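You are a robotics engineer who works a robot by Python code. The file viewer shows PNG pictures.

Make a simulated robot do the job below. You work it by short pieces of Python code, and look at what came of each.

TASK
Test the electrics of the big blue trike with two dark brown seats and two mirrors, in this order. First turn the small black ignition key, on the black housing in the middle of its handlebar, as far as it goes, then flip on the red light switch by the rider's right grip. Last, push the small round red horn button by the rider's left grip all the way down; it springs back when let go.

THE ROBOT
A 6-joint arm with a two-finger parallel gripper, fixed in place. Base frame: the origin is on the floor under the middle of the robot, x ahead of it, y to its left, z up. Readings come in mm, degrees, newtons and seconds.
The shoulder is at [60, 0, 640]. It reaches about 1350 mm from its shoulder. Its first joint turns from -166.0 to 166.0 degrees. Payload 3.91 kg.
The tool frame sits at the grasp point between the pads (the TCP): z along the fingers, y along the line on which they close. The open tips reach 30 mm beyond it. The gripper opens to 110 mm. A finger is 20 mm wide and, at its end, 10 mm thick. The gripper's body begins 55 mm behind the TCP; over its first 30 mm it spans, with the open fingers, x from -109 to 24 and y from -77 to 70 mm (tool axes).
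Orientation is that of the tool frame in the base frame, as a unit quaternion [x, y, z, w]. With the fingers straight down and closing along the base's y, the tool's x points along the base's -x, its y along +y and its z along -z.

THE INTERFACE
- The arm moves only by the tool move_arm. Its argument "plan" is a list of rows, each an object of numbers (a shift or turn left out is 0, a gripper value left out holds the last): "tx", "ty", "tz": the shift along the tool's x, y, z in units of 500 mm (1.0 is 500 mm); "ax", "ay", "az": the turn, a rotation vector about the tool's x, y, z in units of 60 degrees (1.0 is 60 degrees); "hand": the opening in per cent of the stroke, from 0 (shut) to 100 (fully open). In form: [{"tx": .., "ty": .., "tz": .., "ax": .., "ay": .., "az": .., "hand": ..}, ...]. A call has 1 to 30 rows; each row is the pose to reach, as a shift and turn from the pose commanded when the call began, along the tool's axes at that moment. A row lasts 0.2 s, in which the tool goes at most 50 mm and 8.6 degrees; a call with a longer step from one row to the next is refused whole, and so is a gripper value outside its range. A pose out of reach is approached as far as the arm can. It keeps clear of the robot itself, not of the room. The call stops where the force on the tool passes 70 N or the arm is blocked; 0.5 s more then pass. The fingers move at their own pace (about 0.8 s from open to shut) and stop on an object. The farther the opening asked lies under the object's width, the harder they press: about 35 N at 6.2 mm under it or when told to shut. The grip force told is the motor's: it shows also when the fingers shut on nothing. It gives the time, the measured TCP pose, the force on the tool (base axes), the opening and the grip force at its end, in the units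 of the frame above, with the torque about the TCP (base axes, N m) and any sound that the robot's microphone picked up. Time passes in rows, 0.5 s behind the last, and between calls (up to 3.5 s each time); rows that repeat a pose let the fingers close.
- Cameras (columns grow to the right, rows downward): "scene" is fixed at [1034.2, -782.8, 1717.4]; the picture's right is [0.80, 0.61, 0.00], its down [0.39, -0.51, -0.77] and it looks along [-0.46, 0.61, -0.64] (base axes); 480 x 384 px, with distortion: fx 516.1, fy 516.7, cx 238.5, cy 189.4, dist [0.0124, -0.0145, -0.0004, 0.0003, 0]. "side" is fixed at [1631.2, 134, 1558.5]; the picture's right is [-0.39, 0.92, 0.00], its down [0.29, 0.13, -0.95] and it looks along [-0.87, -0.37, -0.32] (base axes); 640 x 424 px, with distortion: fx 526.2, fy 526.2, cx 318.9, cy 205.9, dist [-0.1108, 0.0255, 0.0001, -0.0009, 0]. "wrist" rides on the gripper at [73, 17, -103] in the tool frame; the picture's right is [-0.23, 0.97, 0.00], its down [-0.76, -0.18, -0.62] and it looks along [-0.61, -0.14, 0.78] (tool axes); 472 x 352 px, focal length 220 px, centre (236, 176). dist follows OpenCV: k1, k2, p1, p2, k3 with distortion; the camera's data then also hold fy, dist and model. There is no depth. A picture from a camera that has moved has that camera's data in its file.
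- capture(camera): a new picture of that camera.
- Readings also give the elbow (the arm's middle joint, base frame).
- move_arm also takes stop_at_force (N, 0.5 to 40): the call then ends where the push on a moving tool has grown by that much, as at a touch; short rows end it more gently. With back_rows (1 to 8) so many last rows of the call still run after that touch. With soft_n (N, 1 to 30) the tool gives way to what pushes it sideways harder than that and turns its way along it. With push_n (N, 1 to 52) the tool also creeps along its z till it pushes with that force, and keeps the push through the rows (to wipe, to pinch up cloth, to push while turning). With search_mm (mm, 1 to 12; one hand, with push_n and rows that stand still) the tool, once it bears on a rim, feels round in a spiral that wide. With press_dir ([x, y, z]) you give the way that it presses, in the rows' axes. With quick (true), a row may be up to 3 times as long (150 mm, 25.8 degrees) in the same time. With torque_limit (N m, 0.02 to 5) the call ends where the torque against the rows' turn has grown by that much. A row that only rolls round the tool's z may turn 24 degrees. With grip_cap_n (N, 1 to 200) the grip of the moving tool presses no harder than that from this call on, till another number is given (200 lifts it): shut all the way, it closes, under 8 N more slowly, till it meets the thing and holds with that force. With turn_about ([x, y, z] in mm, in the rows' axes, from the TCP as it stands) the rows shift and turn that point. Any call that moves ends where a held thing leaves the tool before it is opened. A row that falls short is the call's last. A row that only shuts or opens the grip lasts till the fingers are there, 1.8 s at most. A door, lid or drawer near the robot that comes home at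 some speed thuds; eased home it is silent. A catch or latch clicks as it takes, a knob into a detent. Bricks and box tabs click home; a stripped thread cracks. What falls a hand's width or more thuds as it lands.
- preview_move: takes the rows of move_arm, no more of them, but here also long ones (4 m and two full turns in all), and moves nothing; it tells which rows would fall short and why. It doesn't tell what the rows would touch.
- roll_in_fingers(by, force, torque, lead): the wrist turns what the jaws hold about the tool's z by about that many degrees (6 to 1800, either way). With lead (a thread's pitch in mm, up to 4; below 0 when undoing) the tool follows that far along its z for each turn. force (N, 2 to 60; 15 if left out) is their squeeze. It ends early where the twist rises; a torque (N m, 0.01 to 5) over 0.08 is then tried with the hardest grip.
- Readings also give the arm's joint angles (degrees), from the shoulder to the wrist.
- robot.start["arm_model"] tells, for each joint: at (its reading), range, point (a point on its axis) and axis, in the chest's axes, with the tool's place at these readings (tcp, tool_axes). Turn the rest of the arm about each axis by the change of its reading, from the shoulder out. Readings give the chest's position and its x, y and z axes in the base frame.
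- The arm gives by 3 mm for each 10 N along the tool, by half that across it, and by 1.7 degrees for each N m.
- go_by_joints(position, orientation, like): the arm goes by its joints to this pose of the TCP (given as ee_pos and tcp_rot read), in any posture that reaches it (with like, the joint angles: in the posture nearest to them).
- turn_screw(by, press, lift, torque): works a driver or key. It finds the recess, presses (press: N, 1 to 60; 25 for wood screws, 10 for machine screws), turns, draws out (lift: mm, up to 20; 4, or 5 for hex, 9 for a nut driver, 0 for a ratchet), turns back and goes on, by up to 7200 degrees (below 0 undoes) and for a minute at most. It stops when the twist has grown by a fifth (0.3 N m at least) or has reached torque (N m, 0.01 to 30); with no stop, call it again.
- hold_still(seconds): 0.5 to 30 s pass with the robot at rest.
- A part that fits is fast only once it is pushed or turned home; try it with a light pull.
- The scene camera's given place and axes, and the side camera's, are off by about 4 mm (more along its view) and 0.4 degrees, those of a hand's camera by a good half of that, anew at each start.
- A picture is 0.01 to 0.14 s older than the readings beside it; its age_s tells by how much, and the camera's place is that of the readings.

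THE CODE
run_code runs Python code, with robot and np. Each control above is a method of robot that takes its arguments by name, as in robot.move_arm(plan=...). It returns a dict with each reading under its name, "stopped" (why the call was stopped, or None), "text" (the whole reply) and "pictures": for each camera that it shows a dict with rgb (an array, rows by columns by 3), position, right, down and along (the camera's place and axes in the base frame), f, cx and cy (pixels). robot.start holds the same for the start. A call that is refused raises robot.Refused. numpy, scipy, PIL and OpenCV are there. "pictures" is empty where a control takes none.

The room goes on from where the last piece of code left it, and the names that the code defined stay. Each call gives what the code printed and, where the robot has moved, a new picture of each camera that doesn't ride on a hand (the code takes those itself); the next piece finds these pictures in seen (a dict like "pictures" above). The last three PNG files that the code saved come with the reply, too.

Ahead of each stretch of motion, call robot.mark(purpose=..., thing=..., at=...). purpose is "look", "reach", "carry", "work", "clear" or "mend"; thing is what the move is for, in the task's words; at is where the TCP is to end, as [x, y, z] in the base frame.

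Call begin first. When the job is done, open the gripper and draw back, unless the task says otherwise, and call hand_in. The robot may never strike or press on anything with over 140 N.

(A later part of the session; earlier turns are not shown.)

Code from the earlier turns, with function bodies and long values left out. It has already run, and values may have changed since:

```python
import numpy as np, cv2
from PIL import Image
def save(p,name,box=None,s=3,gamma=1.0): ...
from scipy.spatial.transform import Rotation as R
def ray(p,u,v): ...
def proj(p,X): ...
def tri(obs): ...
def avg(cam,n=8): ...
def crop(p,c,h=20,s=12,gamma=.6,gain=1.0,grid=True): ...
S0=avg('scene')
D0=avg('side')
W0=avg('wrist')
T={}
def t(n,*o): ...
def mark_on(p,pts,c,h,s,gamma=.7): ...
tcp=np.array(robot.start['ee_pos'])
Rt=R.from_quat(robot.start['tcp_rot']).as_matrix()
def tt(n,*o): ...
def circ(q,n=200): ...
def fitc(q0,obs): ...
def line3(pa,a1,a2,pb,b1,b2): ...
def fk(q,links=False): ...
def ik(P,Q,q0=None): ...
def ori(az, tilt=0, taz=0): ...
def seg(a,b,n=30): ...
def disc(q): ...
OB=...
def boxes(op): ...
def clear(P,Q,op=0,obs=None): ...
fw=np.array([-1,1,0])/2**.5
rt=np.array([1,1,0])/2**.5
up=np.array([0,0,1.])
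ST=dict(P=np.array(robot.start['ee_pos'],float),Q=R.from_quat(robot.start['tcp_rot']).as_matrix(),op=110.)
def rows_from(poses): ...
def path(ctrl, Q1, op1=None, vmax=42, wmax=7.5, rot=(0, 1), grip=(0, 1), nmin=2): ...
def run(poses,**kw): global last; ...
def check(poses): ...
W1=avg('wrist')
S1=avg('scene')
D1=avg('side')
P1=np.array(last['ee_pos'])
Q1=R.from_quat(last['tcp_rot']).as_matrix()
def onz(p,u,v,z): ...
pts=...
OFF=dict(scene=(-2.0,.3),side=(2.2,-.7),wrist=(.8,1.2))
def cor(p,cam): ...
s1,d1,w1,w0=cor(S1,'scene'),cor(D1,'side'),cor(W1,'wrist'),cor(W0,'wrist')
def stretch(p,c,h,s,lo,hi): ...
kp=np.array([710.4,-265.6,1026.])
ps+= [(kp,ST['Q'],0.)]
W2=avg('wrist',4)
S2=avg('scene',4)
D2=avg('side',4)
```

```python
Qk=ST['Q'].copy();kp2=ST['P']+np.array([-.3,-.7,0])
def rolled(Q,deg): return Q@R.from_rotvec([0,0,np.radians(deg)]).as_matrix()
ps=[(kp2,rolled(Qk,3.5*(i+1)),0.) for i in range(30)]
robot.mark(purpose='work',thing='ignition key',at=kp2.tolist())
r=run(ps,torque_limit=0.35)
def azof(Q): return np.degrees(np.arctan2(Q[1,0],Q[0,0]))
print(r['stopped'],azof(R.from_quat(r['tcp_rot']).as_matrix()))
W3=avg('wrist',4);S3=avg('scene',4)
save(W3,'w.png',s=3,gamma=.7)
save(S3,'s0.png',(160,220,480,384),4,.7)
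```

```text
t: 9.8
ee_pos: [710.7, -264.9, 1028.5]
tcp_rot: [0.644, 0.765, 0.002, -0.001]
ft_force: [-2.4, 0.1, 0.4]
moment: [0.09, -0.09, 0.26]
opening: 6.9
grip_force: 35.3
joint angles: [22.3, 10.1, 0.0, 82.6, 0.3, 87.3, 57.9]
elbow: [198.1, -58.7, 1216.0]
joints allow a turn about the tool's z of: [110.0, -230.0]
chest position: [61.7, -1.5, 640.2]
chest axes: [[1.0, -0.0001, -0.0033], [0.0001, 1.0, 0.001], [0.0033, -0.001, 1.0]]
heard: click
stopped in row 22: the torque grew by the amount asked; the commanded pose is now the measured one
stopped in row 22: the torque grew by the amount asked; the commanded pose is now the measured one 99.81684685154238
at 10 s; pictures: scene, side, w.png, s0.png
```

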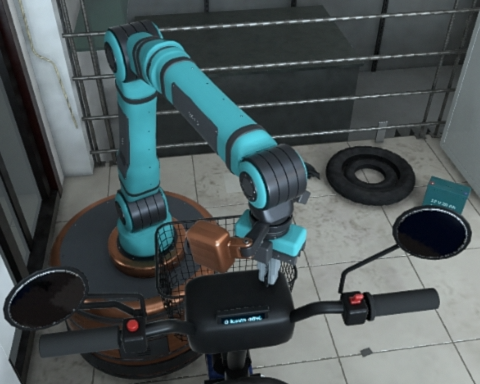

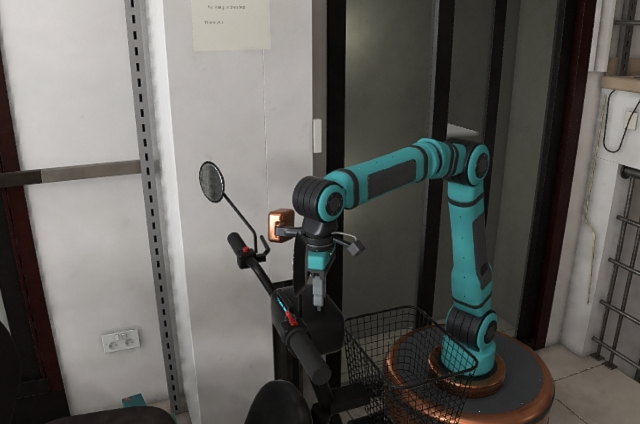

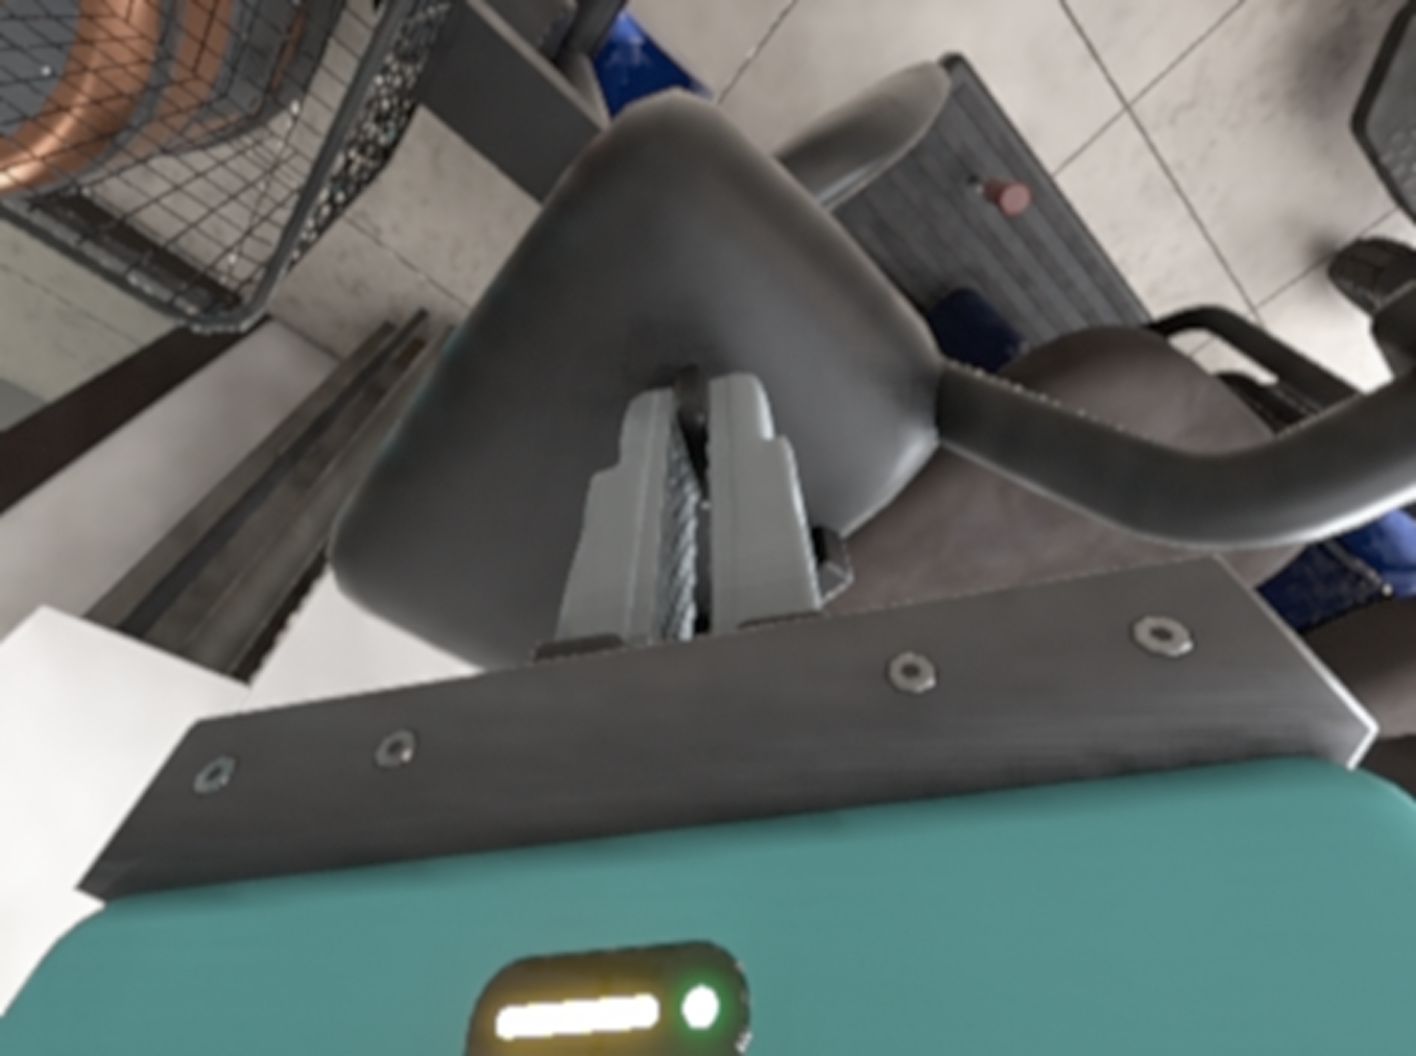

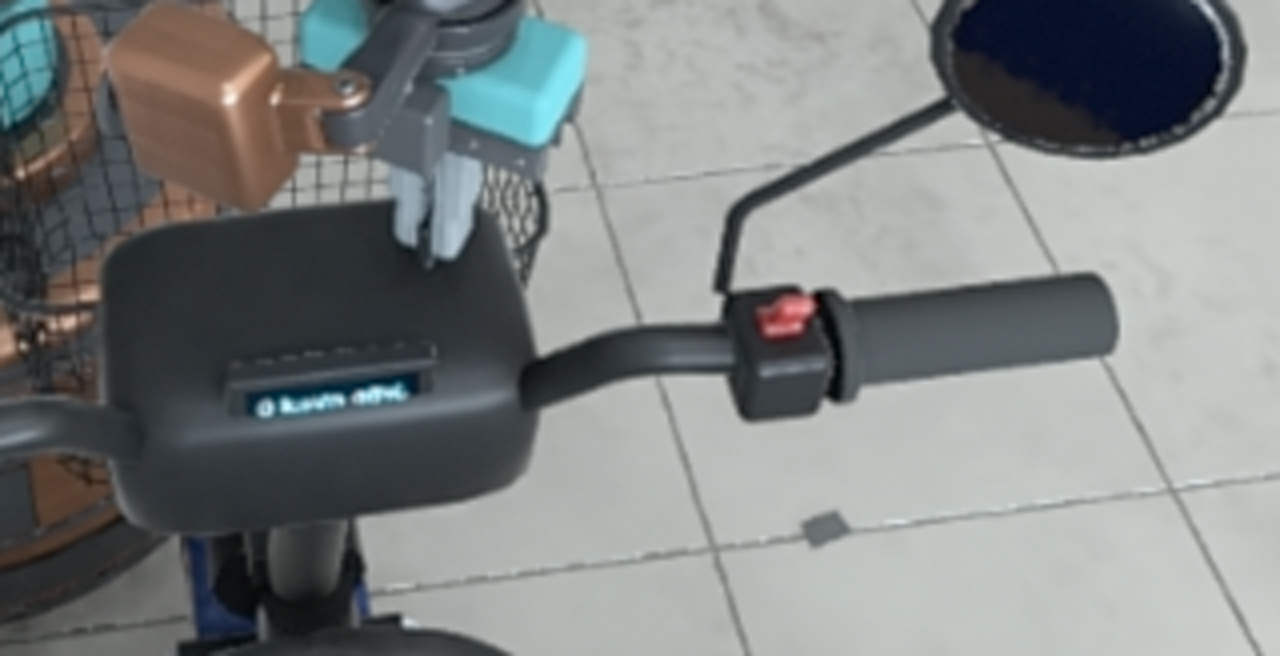

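```python
sh=np.array([4,-1,2.])
OB['stalkR']=OB['stalkR']+sh;OB['mirR']=OB['mirR']+sh
OB['stalkL']=OB['stalkL']+np.array([2,-1,0]);OB['mirL']=OB['mirL']+np.array([3,-1,0])
t('dispR',(s1,267.5,306),(d1,292,307.5))
Qs=ori(135,36,225)
lever=np.array([872.5,-253.5,1057.])   # over the hub, at finger height
for az,tl,ta in [(135,36,225),(135,36,235),(140,36,240),(135,40,225)]:
    Q=ori(az,tl,ta)
    print(az,tl,ta,[clear(lever+rt*5+fw*s-30*Q[:,2],Q) for s in (-28,-10,0,5)],Q[:,0])
tipH=lever+rt*5-fw*28-Qs[:,2]*35
PH=tipH-30*Qs[:,2]
P_=ST['P'].copy()
ps=[(P_,ST['Q'],26.)]
op_=ST['op'];ST['op']=26.
pp=path([P_+[0,0,110],PH-Qs[:,2]*70-fw*10,PH],Qs,0.,rot=(.15,.95),grip=(.3,.8),vmax=36)
ST['op']=op_
ps+=pp
for P,Q,op in ps: print(P,P+30*Q[:,2],round(op),clear(P,Q,op),ik(P,Q)[0])
print(robot.preview_move(plan=rows_from(ps))['text'])
```

```text
dispR [ 744.1 -312.8  993. ] [array([0.2, 1. ]), array([ 0.6, -0.6])]
135 36 225 [(np.float64(28.8), 'mirR', 'body'), (np.float64(25.9), 'stalkR', 'g1'), (np.float64(16.0), 'stalkR', 'g1'), (np.float64(11.1), 'stalkR', 'g1')] [-0.7  0.7 -0. ]
135 36 235 [(np.float64(30.4), 'mirR', 'body'), (np.float64(27.7), 'mirR', 'body'), (np.float64(19.7), 'stalkR', 'f2'), (np.float64(14.8), 'stalkR', 'f2')] [-0.7  0.7  0.1]
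140 36 240 [(np.float64(31.3), 'mirR', 'body'), (np.float64(28.3), 'mirR', 'body'), (np.float64(21.0), 'stalkR', 'f2'), (np.float64(16.2), 'stalkR', 'f2')] [-0.8  0.6  0.1]
135 40 225 [(np.float64(35.5), 'mirR', 'body'), (np.float64(26.3), 'stalkR', 'g1'), (np.float64(16.4), 'stalkR', 'g1'), (np.float64(11.5), 'stalkR', 'g1')] [-0.7  0.7 -0. ]
[ 710.7 -264.9 1028.5] [ 710.7 -264.8  998.5] 26 (np.float64(63.9), 'stalkR', 'body') [22.2 10.5  0.  82.3  0.3 87.2 58. ]
[ 711.2 -265.1 1039.8] [ 711.2 -265.  1009.8] 26 (np.float64(63.8), 'stalkR', 'body') [22.2 10.6  0.  81.   0.3 88.4 58. ]
[ 714.  -266.5 1057.1] [ 714.1 -266.4 1027.1] 26 (np.float64(65.5), 'stalkR', 'body') [22.2 11.   0.  78.6  0.3 90.4 58. ]
[ 721.5 -270.1 1078. ] [ 722.9 -269.2 1048. ] 26 (np.float64(74.7), 'stalkR', 'body') [22.9 11.5  0.  75.9  2.5 90.8 54.7]
[ 735.2 -276.3 1099.2] [ 738.8 -274.  1069.5] 25 (np.float64(83.0), 'stalkR', 'g1') [24.1 12.3  0.  72.7  6.7 90.5 49.1]
[ 755.  -284.5 1117.5] [ 760.7 -280.7 1088.3] 19 (np.float64(69.1), 'stalkR', 'f1') [25.3 14.   0.  69.  11.5 90.2 43.2]
[ 779.  -293.5 1130.6] [ 786.7 -287.8 1102.2] 12 (np.float64(56.3), 'stalkR', 'f1') [26.5 16.2  0.  65.  16.6 90.  37.4]
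[ 805.1 -301.6 1137.4] [ 814.6 -293.9 1110. ] 6 (np.float64(49.0), 'stalkR', 'f1') [27.4 18.8  0.  61.4 21.9 89.7 31.8]
[ 830.5 -306.6 1137.1] [ 841.4 -297.1 1110.8] 1 (np.float64(47.7), 'stalkR', 'f1') [28.1 21.3  0.  58.6 26.8 89.2 26.7]
[ 851.6 -306.7 1129.7] [ 863.5 -295.5 1104.5] 0 (np.float64(46.9), 'stalkR', 'f1') [28.3 23.   0.  57.6 31.1 88.2 22.1]
[ 864.  -301.9 1118.4] [ 876.5 -289.5 1094.1] 0 (np.float64(45.3), 'stalkR', 'f1') [28.3 23.6  0.  58.6 34.3 86.7 18.1]
[ 868.8 -296.8 1109.6] [ 881.3 -284.3 1085.3] 0 (np.float64(41.5), 'mirR', 'body') [27.8 23.6  0.  59.5 34.3 85.6 18. ]
every row is in reach
at 10 s; pictures: scene, side
```

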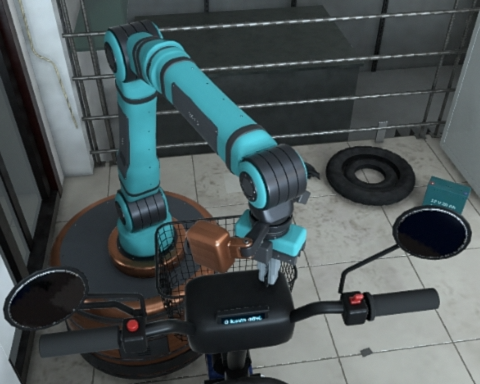

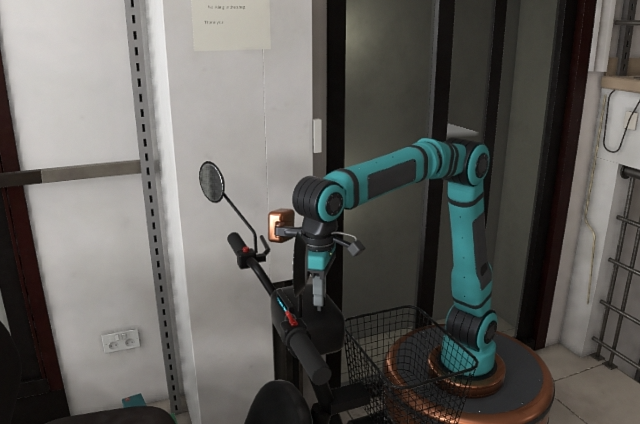

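```python
robot.mark(purpose='clear',thing='ignition key',at=P_.tolist())
run(ps[:1])
assert last['opening']>20
robot.mark(purpose='reach',thing='red light switch',at=(lever+rt*5-fw*28-30*Qs[:,2]).tolist())
run(ps[1:])
W4=avg('wrist');S4=avg('scene');D4=avg('side')
save(W4,'w.png',s=3,gamma=.7)
c=proj(W4,lever)[0];print(c)
Image.fromarray(crop(W4,c,55,9,gamma=.7)).save('a.png')
Image.fromarray(np.hstack([crop(S4,(356,295),30,12,gain=1.1),crop(D4,(285,305),30,12,gain=1.1)])).save('b.png')
```

```text
t: 10.7
ee_pos: [710.7, -265.1, 1028.1]
tcp_rot: [0.647, 0.762, 0.002, -0.003]
ft_force: [0.5, 0.3, 0.1]
mean force: [-1.15, 0.19, 0.47]
moment: [0.0, -0.04, -0.02]
opening: 25.9
grip_force: 0.1
joint angles: [22.3, 10.1, 0.0, 82.6, 0.3, 87.3, 58.3]
elbow: [198.1, -58.7, 1216.0]
joints allow a turn about the tool's z of: [110.0, -230.0]
chest position: [62.0, -1.5, 640.2]
chest axes: [[1.0, 0.0, -0.0036], [0.0, 1.0, 0.0011], [0.0036, -0.0011, 1.0]]
t: 13.4
ee_pos: [867.6, -298.4, 1108.0]
tcp_rot: [0.368, 0.878, 0.284, 0.117]
ft_force: [0.1, 0.3, -0.3]
moment: [-0.01, 0.0, 0.02]
opening: 0.0
grip_force: 27.2
joint angles: [27.9, 23.1, 0.0, 60.0, 34.1, 85.6, 18.3]
elbow: [300.4, -127.3, 1165.7]
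joints allow a turn about the tool's z of: [150.0, -190.0]
chest position: [63.2, -0.6, 640.2]
chest axes: [[1.0, -0.0001, -0.0045], [0.0001, 1.0, 0.0018], [0.0045, -0.0018, 1.0]]
[221.7  84.5]
at 13 s; pictures: scene, side, w.png, a.png, b.png
```

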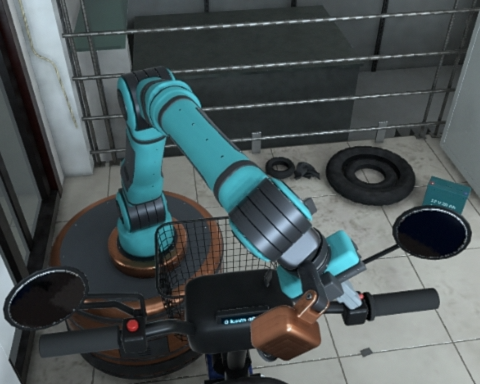

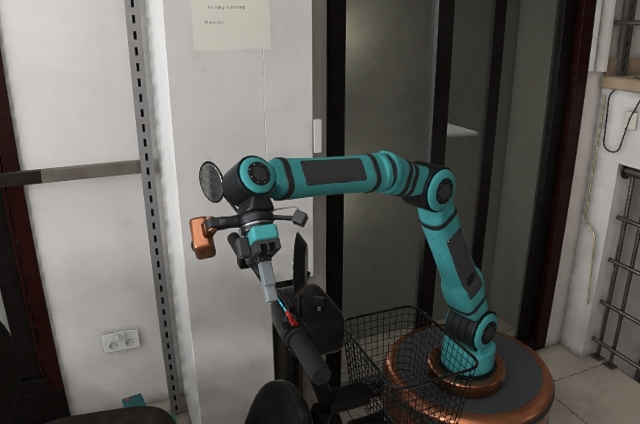

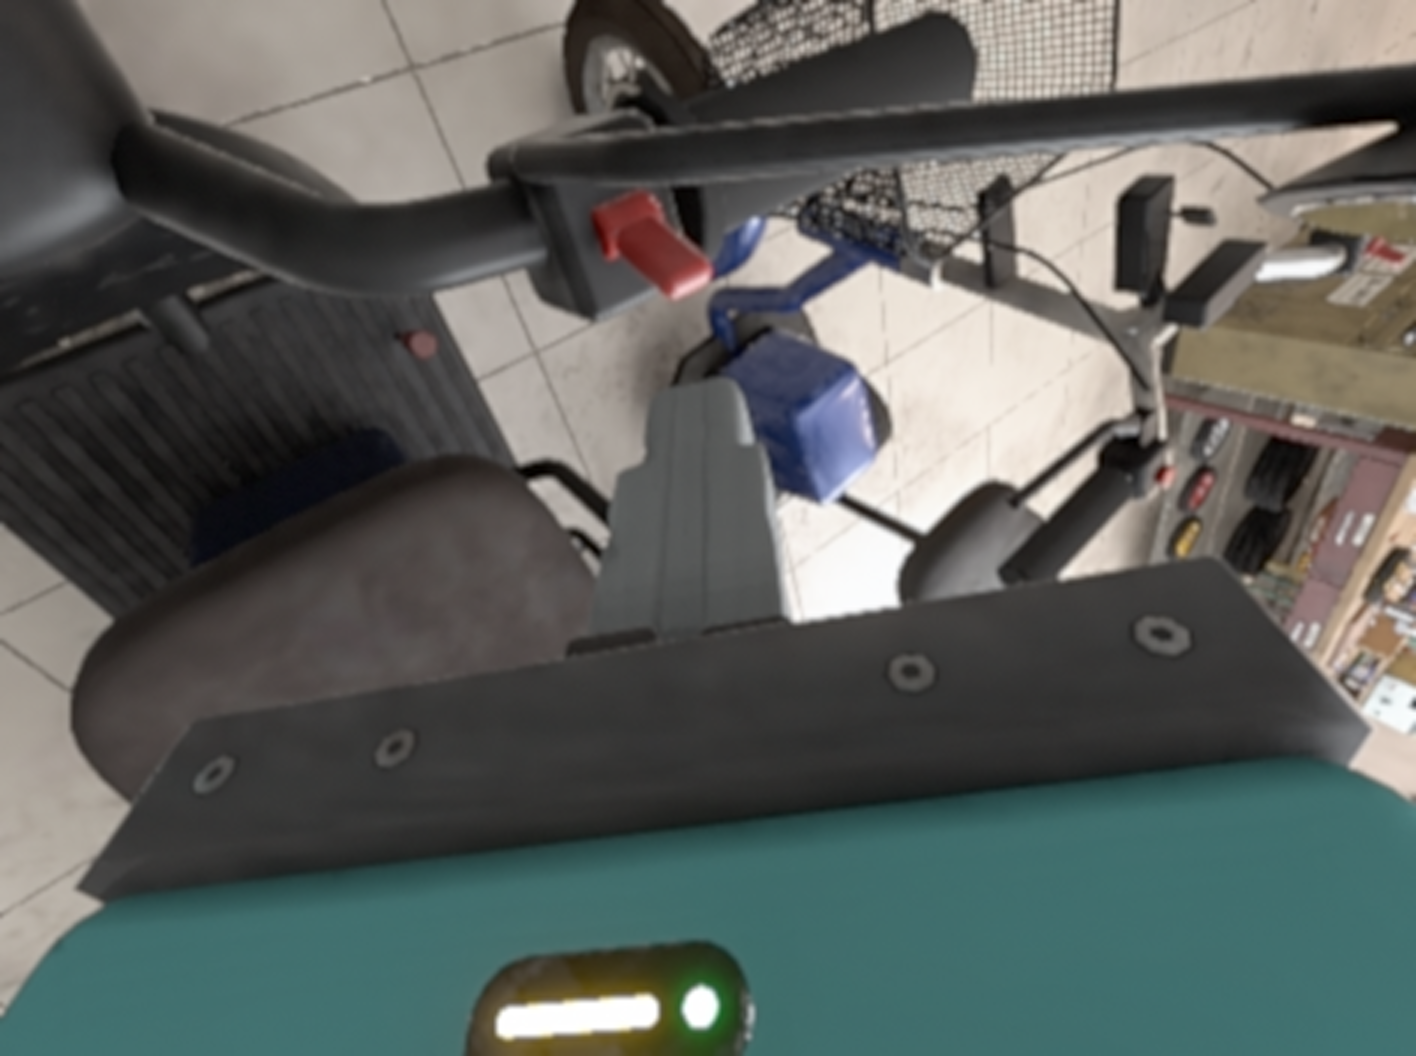

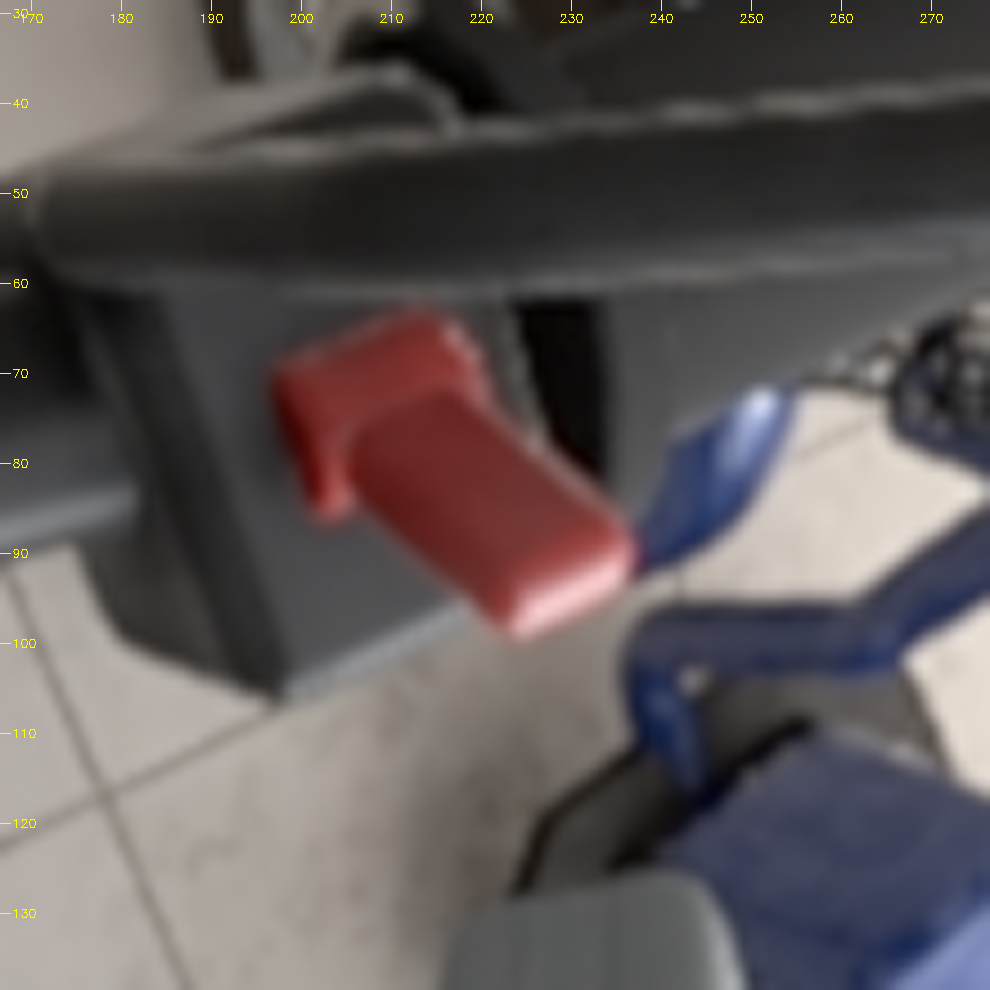

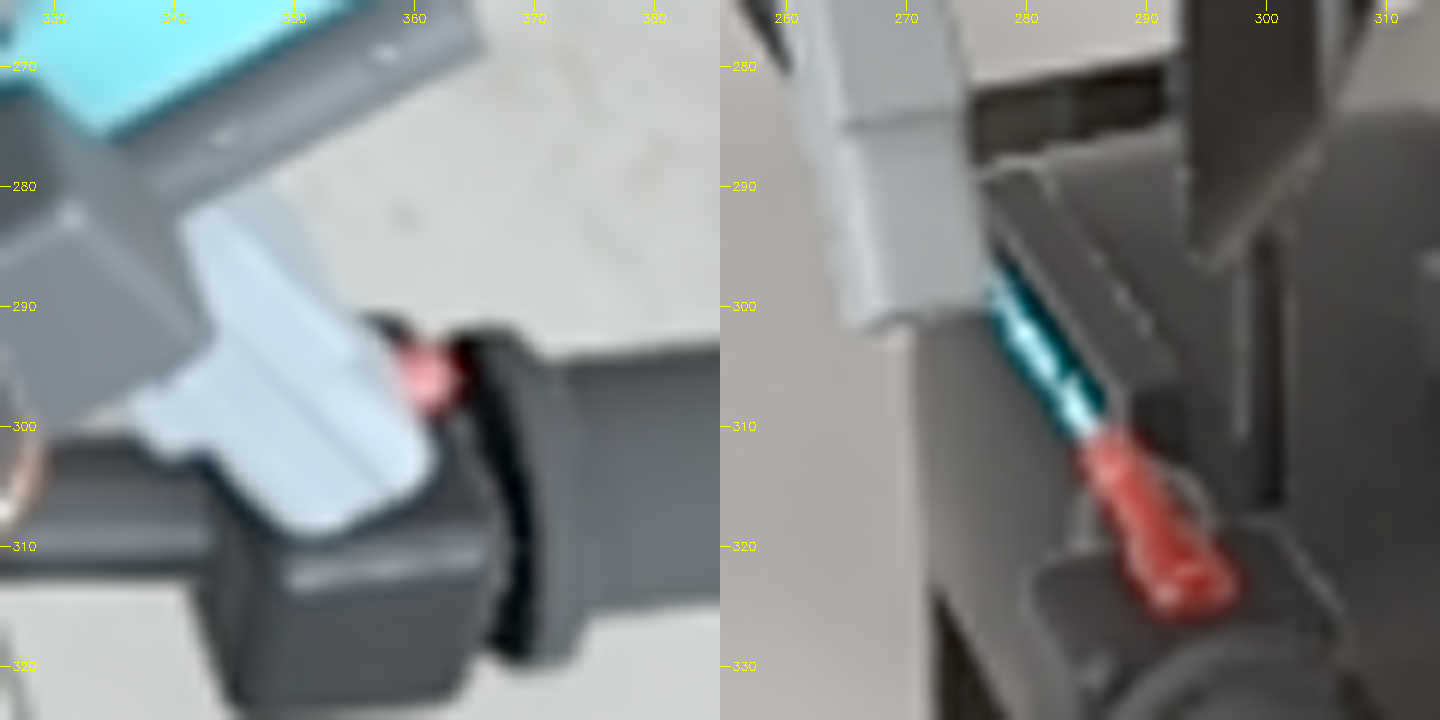

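```python
P4=np.array(last['ee_pos']);Q4=R.from_quat(last['tcp_rot']).as_matrix()
s4,d4,w4=cor(S4,'scene'),cor(D4,'side'),cor(W4,'wrist')
pts={n:P4+Q4@np.array(v) for n,v in dict(a=[-10,-10,30],b=[-10,10,30],c=[10,-10,30],d=[10,10,30]).items()}
t('swtip',(s4,358.5,295.5),(d4,286.5,311.5),(w4,228.5,92))
t('swtip_dw',(d4,286.5,311.5),(w4,228.5,92))
t('swbase',(s4,354.5,299.5),(d4,292.7,322),(w4,210,76))
t('stalkR0',(s4,340,292),(d4,300.5,317),(w4,168,55))
pts['T']=T['swtip'];pts['B']=T['swbase']
Image.fromarray(np.hstack([mark_on(s4,pts,(354,300),22,16),mark_on(d4,pts,(280,310),22,16)])).save('b.png')
Image.fromarray(mark_on(w4,pts,(222,105),50,10)).save('a.png')
tip=P4+30*Q4[:,2]
for n in('swtip','swtip_dw','swbase','stalkR0'):
    d=T[n]-tip;print(n,'r,f,z',np.array([d@rt,d@fw,d[2]]))
print(tip)
```

```text
swtip [ 875.1 -257.  1065.6] [array([-0.3,  1.1]), array([ 1.2, -0.5]), array([1.2, 1.4])]
swtip_dw [ 875.2 -257.7 1064.4] [array([0.8, 0. ]), array([0. , 2.3])]
swbase [ 868.5 -249.1 1042.1] [array([0.1, 1.2]), array([ 0.6, -0.7]), array([ 0.4, -0.3])]
stalkR0 [ 839.  -247.9 1036.8] [array([-1.7,  1.6]), array([ 0.2, -0.6]), array([ 4.5, -2.4])]
swtip r,f,z [ 17.   24.  -18.1]
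swtip_dw r,f,z [ 16.6  23.4 -19.3]
swbase r,f,z [ 18.   34.2 -41.6]
stalkR0 r,f,z [ -2.1  56.  -46.9]
[ 880.  -286.  1083.7]
at 13 s; pictures: b.png, a.png
```

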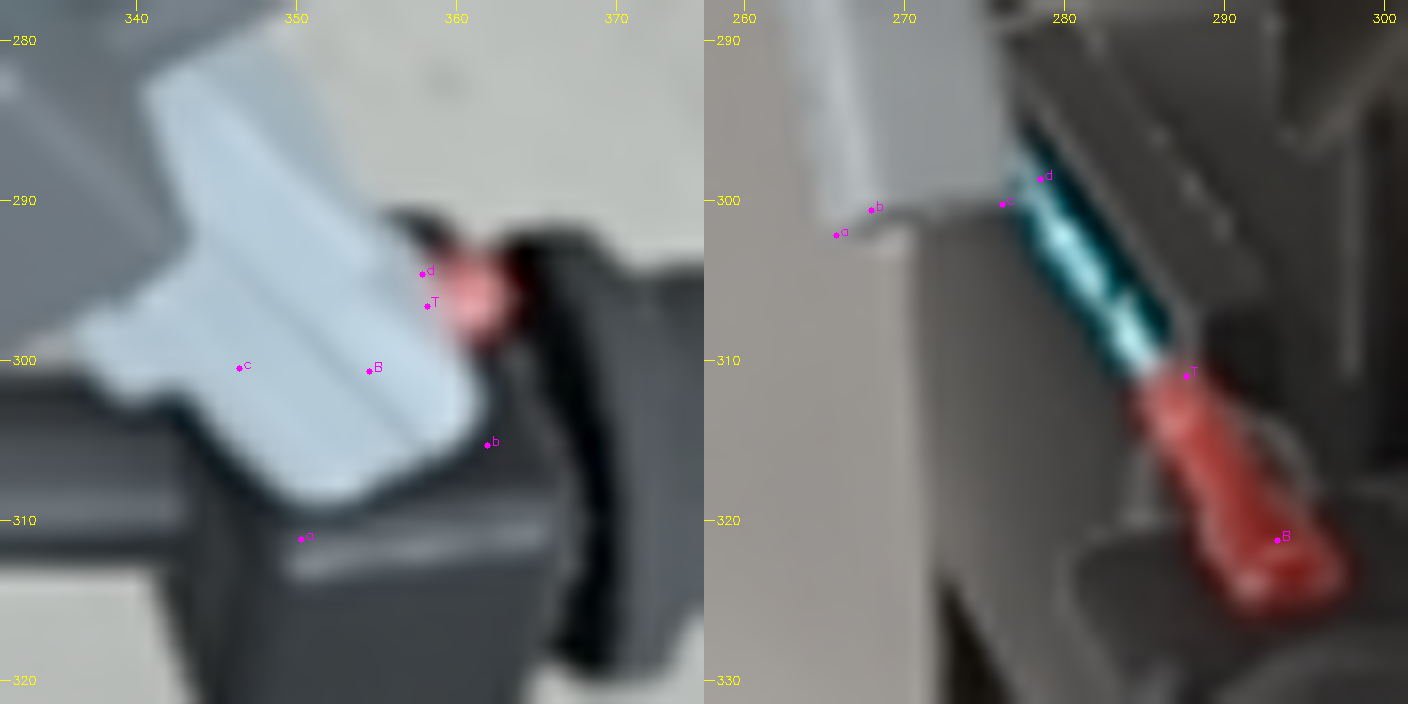

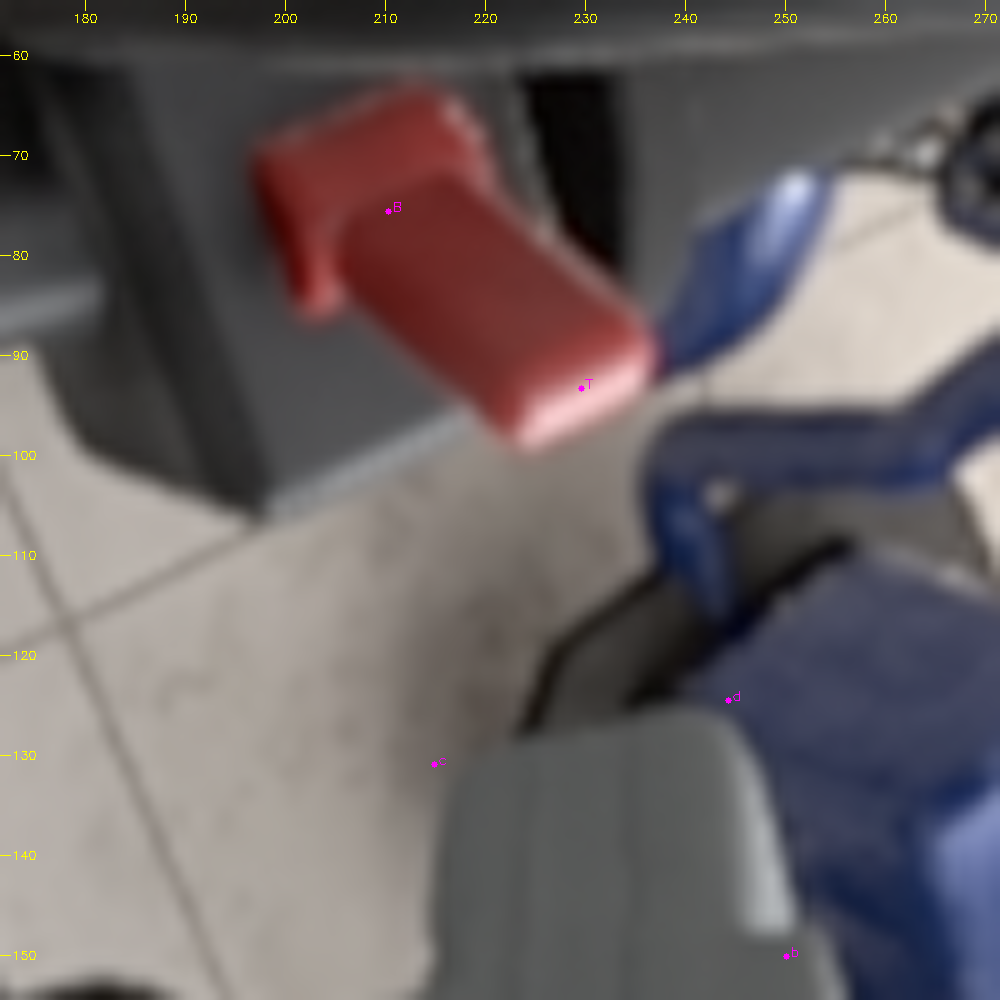

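```python
Pb=ST['P']+rt*20.5+fw*5+up*-26
robot.mark(purpose='reach',thing='red light switch',at=Pb.tolist())
run(path([Pb-fw*5,Pb],ST['Q'],None,vmax=14))
W5=avg('wrist',4);D5=avg('side',4)
Image.fromarray(np.hstack([crop(W5,(230,125),45,8,gamma=.7),crop(D5,(285,310),30,12,gain=1.1)])).save('a.png')
P5=np.array(last['ee_pos']);Q5=R.from_quat(last['tcp_rot']).as_matrix()
d=T['swtip']-(P5+30*Q5[:,2]);print(np.array([d@rt,d@fw,d[2]]))
```

```text
t: 14.7
ee_pos: [878.7, -281.3, 1082.0]
tcp_rot: [0.369, 0.877, 0.285, 0.116]
ft_force: [-0.4, 0.1, 0.4]
moment: [0.01, -0.02, 0.03]
opening: 0.0
grip_force: 27.6
joint angles: [26.5, 22.8, 0.0, 63.2, 34.0, 82.4, 17.9]
elbow: [304.8, -120.8, 1169.0]
joints allow a turn about the tool's z of: [150.0, -190.0]
chest position: [63.2, -0.6, 640.2]
chest axes: [[1.0, 0.0, -0.0045], [0.0, 1.0, 0.0017], [0.0045, -0.0017, 1.0]]
[-3.  19.7  7.9]
at 15 s; pictures: scene, side, a.png
```

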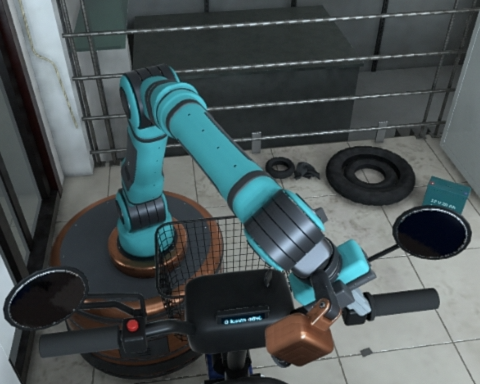

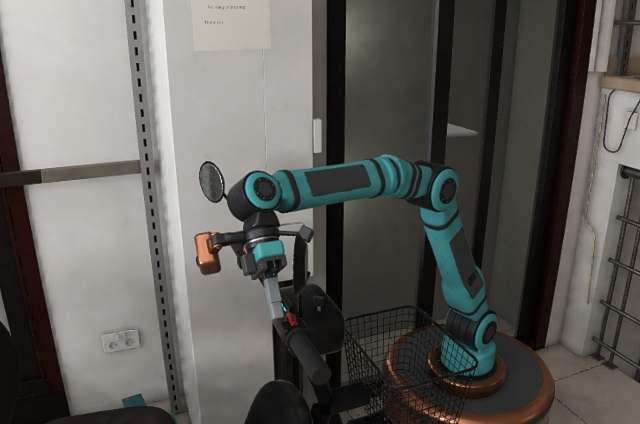

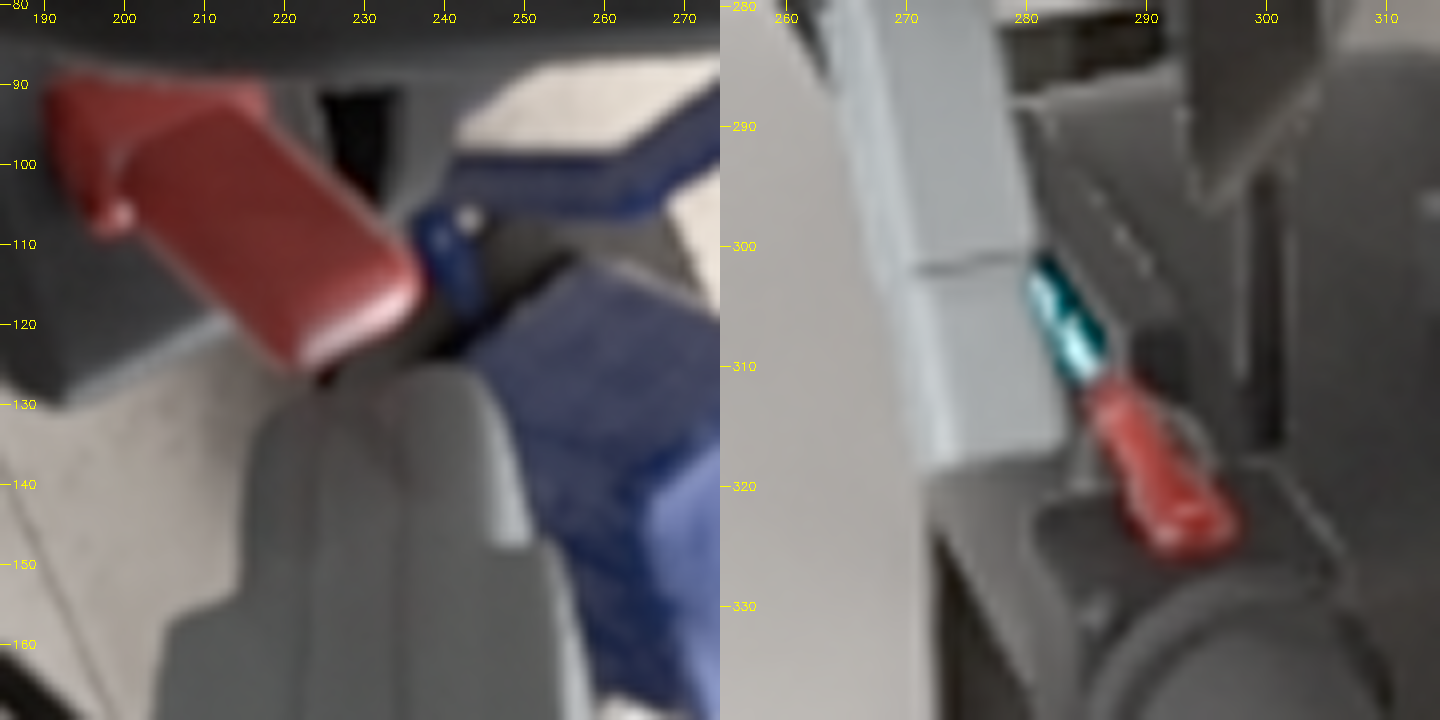

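```python
Pe=ST['P']+fw*24
robot.mark(purpose='work',thing='red light switch',at=Pe.tolist())
ps=[(ST['P']+fw*s,ST['Q'],None) for s in (4,8,12,15.5,18.5,21,22.7,24)]
run(ps,stop_at_force=10)
W6=avg('wrist',4);D6=avg('side',4)
Image.fromarray(np.hstack([crop(W6,(230,125),45,8,gamma=.7),crop(D6,(290,310),30,12,gain=1.1)])).save('a.png')
save(W6,'w.png',s=2,gamma=.7)
```

```text
t: 16.7
ee_pos: [863.5, -263.4, 1082.8]
tcp_rot: [0.368, 0.877, 0.285, 0.117]
ft_force: [1.6, -2.2, -0.5]
moment: [-0.12, -0.06, -0.03]
opening: 0.0
grip_force: 26.9
joint angles: [25.9, 20.2, 0.0, 67.0, 34.0, 80.9, 17.7]
elbow: [282.0, -110.9, 1181.6]
joints allow a turn about the tool's z of: [150.0, -190.0]
chest position: [63.2, -0.6, 640.2]
chest axes: [[1.0, -0.0001, -0.0046], [0.0001, 1.0, 0.0018], [0.0046, -0.0018, 1.0]]
heard: click
at 17 s; pictures: scene, side, a.png, w.png
```

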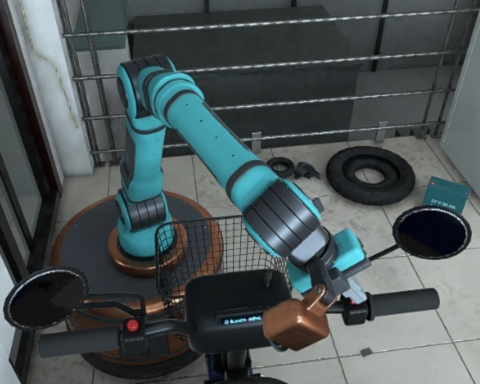

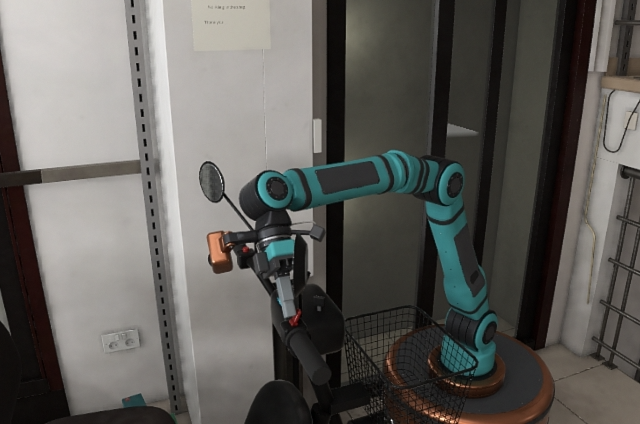

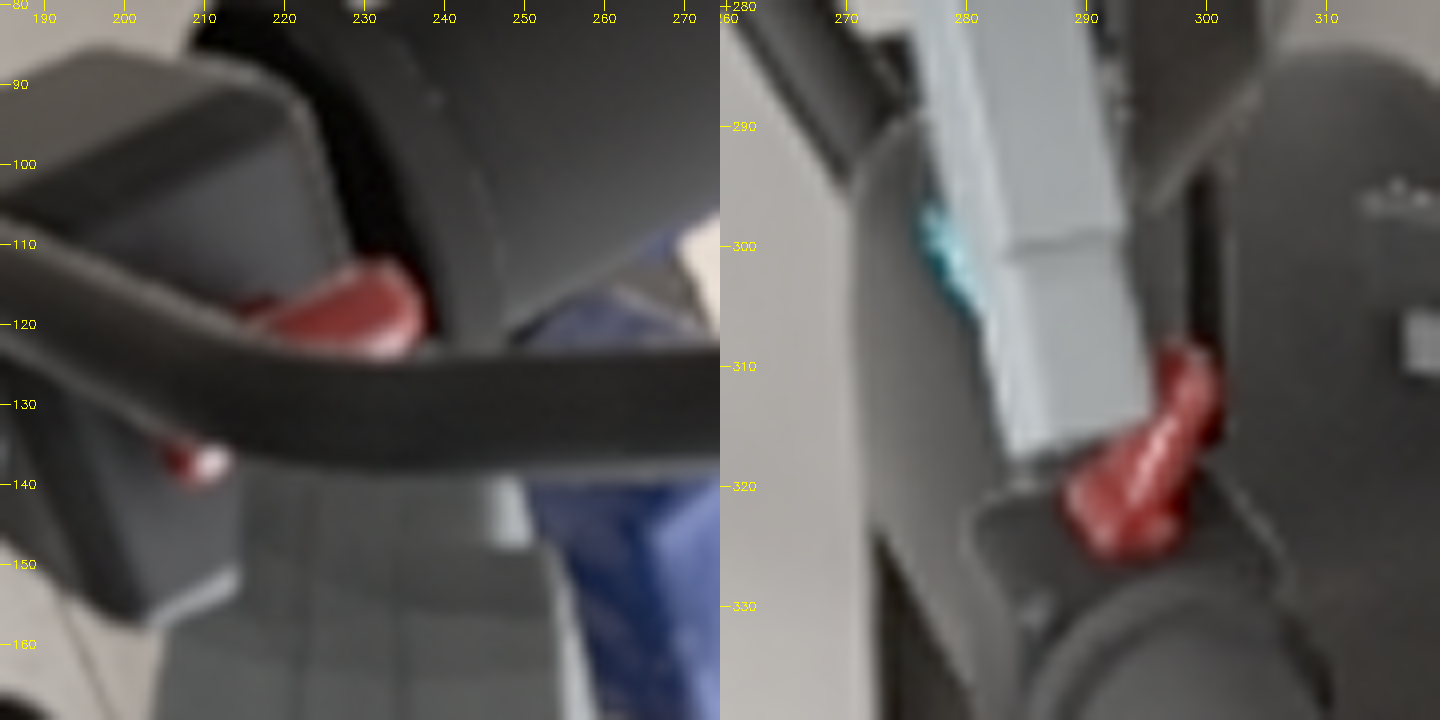

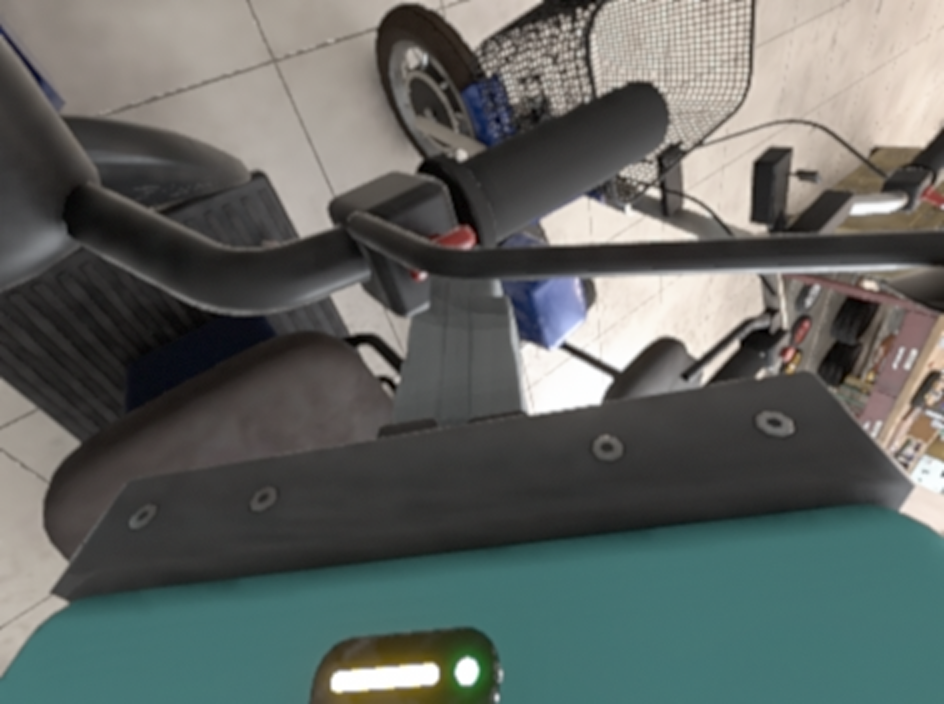

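```python
horn=np.array([615.5,-503.4,1047.5])
def lowpt(Q):
    # lowest point of the (rounded) fingertip, in tool axes
    g=Q.T@np.array([0,0,-1.])
    c=np.array([np.clip(g[0]/.12,-1,1)*7.5,np.clip(g[1]/.12,-1,1)*7.5,27.5])
    return c+2.5*g
res=[]
for az in range(140,200,10):
  for tl in (16,19,22,25,28):
    for ta in (-20,-10,0,10,20,30):
        Q=ori(az,tl,ta)
        off=2.5*np.array([np.cos(np.radians(ta)),np.sin(np.radians(ta)),0])
        P=horn+off-Q@lowpt(Q)
        c=min((clear(P+up*dz,Q) for dz in (-8,0,12)),key=lambda c:c[0])
        if c[0]>9:
            q=ik(P+up*12,Q)[0];q2=ik(P-Q[:,2]*40,Q)[0]
            if q[5]<113: res.append((c[0],az,tl,ta,c[1:],round(q[5],1),round(q2[5],1)))
res.sort(reverse=True)
for r_ in res[:25]: print(r_)
```

```text
at 17 s; pictures: none, as the robot has not moved
```

```python
res=[]
for az in range(130,210,10):
  for tl in (16,20,24,28,32,36):
    for ta in (-20,-10,0,10,20,30,40):
        Q=ori(az,tl,ta)
        off=3*np.array([np.cos(np.radians(ta)),np.sin(np.radians(ta)),0])
        P=horn+off-Q@lowpt(Q)
        c=min((clear(P+up*dz,Q) for dz in (-8,0,12)),key=lambda c:c[0])
        if c[0]>3:
            q=ik(P+up*12,Q)[0]
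            res.append((float(c[0]),az,tl,ta,c[1:],round(float(q[5]),1)))
res.sort(reverse=True)
for r_ in [x for x in res if x[-1]<113.5][:20]: print(r_)
print()
for r_ in res[:10]: print(r_)
print(OB['stalkL'][[0,29,35,40,45,50,60,89]])
```

```text
(8.8, 160, 32, 20, ('stalkL', 'g1'), 112.4)
(8.8, 150, 32, 20, ('stalkL', 'g2'), 112.3)
(8.2, 170, 32, 20, ('stalkL', 'g1'), 112.4)
(8.1, 180, 32, 20, ('stalkL', 'g1'), 112.4)
(7.7, 190, 32, 20, ('stalkL', 'g1'), 112.4)
(7.4, 160, 28, 20, ('stalkL', 'g1'), 110.4)
(7.3, 200, 36, 30, ('stalkL', 'g1'), 108.4)
(7.1, 190, 36, 30, ('stalkL', 'g1'), 108.4)
(6.9, 160, 36, 30, ('stalkL', 'g1'), 108.3)
(6.8, 170, 36, 30, ('stalkL', 'g1'), 108.3)
(6.7, 180, 36, 30, ('stalkL', 'g1'), 108.4)
(6.7, 180, 28, 20, ('stalkL', 'g1'), 110.5)
(6.7, 170, 28, 20, ('stalkL', 'g1'), 110.5)
(6.5, 150, 36, 30, ('stalkL', 'g2'), 108.3)
(6.4, 160, 32, 30, ('stalkL', 'g1'), 107.0)
(5.9, 150, 28, 20, ('stalkL', 'body'), 110.4)
(5.8, 190, 32, 30, ('stalkL', 'g1'), 107.1)
(5.7, 190, 28, 20, ('stalkL', 'g1'), 110.5)
(5.7, 170, 32, 30, ('stalkL', 'g1'), 107.0)
(5.6, 200, 32, 30, ('stalkL', 'g1'), 107.1)

(13.3, 170, 36, 0, ('stalkL', 'g1'), 124.6)
(12.6, 150, 36, 10, ('stalkL', 'g1'), 119.6)
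(12.0, 170, 36, -10, ('stalkL', 'g1'), 128.7)
(11.8, 170, 36, 10, ('stalkL', 'g1'), 119.7)
(11.8, 160, 36, 10, ('mirL', 'body'), 119.7)
(11.5, 170, 32, 0, ('stalkL', 'g1'), 121.8)
(11.4, 180, 36, 10, ('stalkL', 'g1'), 119.7)
(10.6, 140, 36, 0, ('mirL', 'body'), 124.6)
(10.5, 170, 32, -10, ('stalkL', 'g1'), 125.4)
(10.4, 170, 32, 10, ('stalkL', 'g1'), 117.4)
[[ 613.  -476.  1038. ]
 [ 614.  -475.  1090. ]
 [ 611.5 -485.  1098.6]
 [ 609.1 -495.  1107.3]
 [ 606.6 -505.  1115.9]
 [ 604.2 -515.  1124.6]
 [ 599.3 -535.  1141.9]
 [ 585.  -593.  1192. ]]
at 17 s; pictures: none, as the robot has not moved
```

```python
OB['brakeL']=np.vstack([seg([597,-470,1022],[560,-487,1025]),seg([560,-487,1025],[490,-565,1025])])
res=[]
for az in range(-30,330,15):
  for tl in (20,25,30,35,40):
    for ta in range(0,360,15):
        Q=ori(az,tl,ta)
        off=3*np.array([np.cos(np.radians(ta)),np.sin(np.radians(ta)),0])
        P=horn+off-Q@lowpt(Q)
        c=clear(P,Q)
        if c[0]<9: continue
        c=min((clear(P+up*dz,Q) for dz in (-8,0,10)),key=lambda c:c[0])
        if c[0]>8: res.append((float(c[0]),az,tl,ta,c[1:],P,Q))
res.sort(key=lambda x:-x[0])
n=0
for tlm in (25,30,35,40):
  n=0;print('tilt',tlm)
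  for r_ in res:
    if r_[2]!=tlm: continue
    q=ik(r_[5],r_[6],[40,15,0,70,0,90,((138-r_[1]+180)%360)-180])[0]
    if q[5]<113:
        print(r_[:5],q);n+=1
        if n>7:break
```

```text
tilt 25
tilt 30
(9.3, 0, 30, 15, ('stalkL', 'g2')) [ 35.8  23.3   0.   62.1 -24.8 112.6 138.2]
(9.3, 180, 30, 15, ('stalkL', 'g1')) [ 35.8  23.3   0.   62.1 -24.8 112.6 -41.8]
(8.1, -15, 30, 15, ('mirL', 'body')) [ 35.7  23.    0.   62.4 -24.8 112.6 153.3]
(8.1, 165, 30, 15, ('mirL', 'body')) [ 35.7  23.    0.   62.5 -24.8 112.6 -26.7]
tilt 35
tilt 40
(9.4, 15, 40, 30, ('stalkL', 'g2')) [ 32.4  22.    0.   66.4 -37.  108.6 125.8]
(9.4, 195, 40, 30, ('stalkL', 'g1')) [ 32.4  22.    0.   66.4 -37.  108.6 -54.2]
(9.0, 285, 40, 30, ('stalkL', 'g1')) [  32.4   22.     0.    66.4  -37.   108.6 -144.2]
(8.5, 0, 40, 30, ('stalkL', 'g2')) [ 32.4  21.7   0.   66.8 -36.9 108.6 140.8]
(8.5, 180, 40, 30, ('stalkL', 'g1')) [ 32.4  21.7   0.   66.8 -36.9 108.6 -39.2]
at 17 s; pictures: none, as the robot has not moved
```

```python
def boxes(op):
    h=op/2
    return dict(f1=([-10,h,0],[10,h+10,30]),f2=([-10,-h-10,0],[10,-h,30]),g1=([-10,h,-55],[10,h+14.5,5]),g2=([-10,-h-14.5,-55],[10,-h,5]),
     body=([-24,-68,-105],[24,68,-55]),fl=([-42,-42,-170],[42,42,-100]),wr=([-60,-60,-270],[60,60,-160]),
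     orange=([-118,-100,-158],[-55,-15,-72]),arm=([-90,-25,-140],[0,25,-100]),cam=([30,-12,-150],[108,48,-88]))
def clear_all(P,Q,op=0):
    out=[]
    for on,pts in OB.items():
        L=(pts-P)@Q
        for bn,(lo,hi) in boxes(op).items():
            d=np.linalg.norm(np.maximum(0,np.maximum(np.array(lo)-L,L-np.array(hi))),axis=1).min()
            out.append((round(float(d),1),on,bn))
    return sorted(out)[:4]
for az,tl,ta in [(165,30,20),(175,30,18),(185,30,18),(195,30,18),(180,28,15),(180,32,20),(170,32,20)]:
    Q=ori(az,tl,ta);P=horn+np.array([4,-3,0])-Q@lowpt(Q)
    Ph=P+np.array([22,8,16])
    print(az,tl,ta,lowpt(Q),clear_all(P-up*6,Q),clear_all(P+up*5,Q)[0],ik(P,Q)[0][5].round(1),ik(Ph,Q)[0][5].round(1),clear(Ph,Q))
```

```text
165 30 20 [-8.5  8.2 29.7] [(15.0, 'mirL', 'body'), (15.4, 'stalkL', 'g1'), (19.3, 'stalkL', 'f1'), (19.9, 'stalkL', 'g2')] (10.0, 'mirL', 'body') 110.3 113.3 (np.float64(20.0), 'stalkL', 'f1')
175 30 18 [-8.7  8.  29.7] [(17.2, 'stalkL', 'g1'), (22.3, 'mirL', 'body'), (22.5, 'stalkL', 'f1'), (22.8, 'stalkL', 'g2')] (13.3, 'stalkL', 'g1') 111.3 114.3 (np.float64(22.0), 'stalkL', 'f1')
185 30 18 [-8.7  7.3 29.7] [(17.3, 'stalkL', 'g1'), (25.0, 'stalkL', 'f1'), (25.1, 'stalkL', 'g2'), (29.8, 'stalkL', 'body')] (13.4, 'stalkL', 'g1') 111.3 114.4 (np.float64(24.0), 'stalkL', 'f1')
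195 30 18 [-8.7  1.7 29.7] [(14.4, 'stalkL', 'g1'), (22.4, 'stalkL', 'f1'), (24.3, 'stalkL', 'g2'), (30.1, 'stalkL', 'body')] (10.6, 'stalkL', 'g1') 111.2 114.3 (np.float64(21.5), 'stalkL', 'f1')
180 28 15 [-8.6  7.8 29.7] [(16.9, 'stalkL', 'g1'), (23.7, 'stalkL', 'g2'), (23.9, 'mirL', 'fl'), (24.9, 'stalkL', 'f1')] (13.2, 'stalkL', 'g1') 111.6 114.7 (np.float64(23.2), 'stalkL', 'f1')
180 32 20 [-8.7  8.  29.6] [(17.7, 'stalkL', 'g1'), (23.2, 'stalkL', 'f1'), (24.5, 'stalkL', 'g2'), (30.2, 'mirL', 'body')] (13.8, 'stalkL', 'g1') 111.3 114.4 (np.float64(23.2), 'stalkL', 'f1')
170 32 20 [-8.6  8.2 29.6] [(16.4, 'stalkL', 'g1'), (20.4, 'stalkL', 'f1'), (20.8, 'mirL', 'body'), (22.1, 'stalkL', 'g2')] (13.8, 'stalkL', 'g1') 111.3 114.3 (np.float64(20.9), 'stalkL', 'f1')
at 17 s; pictures: none, as the robot has not moved
```

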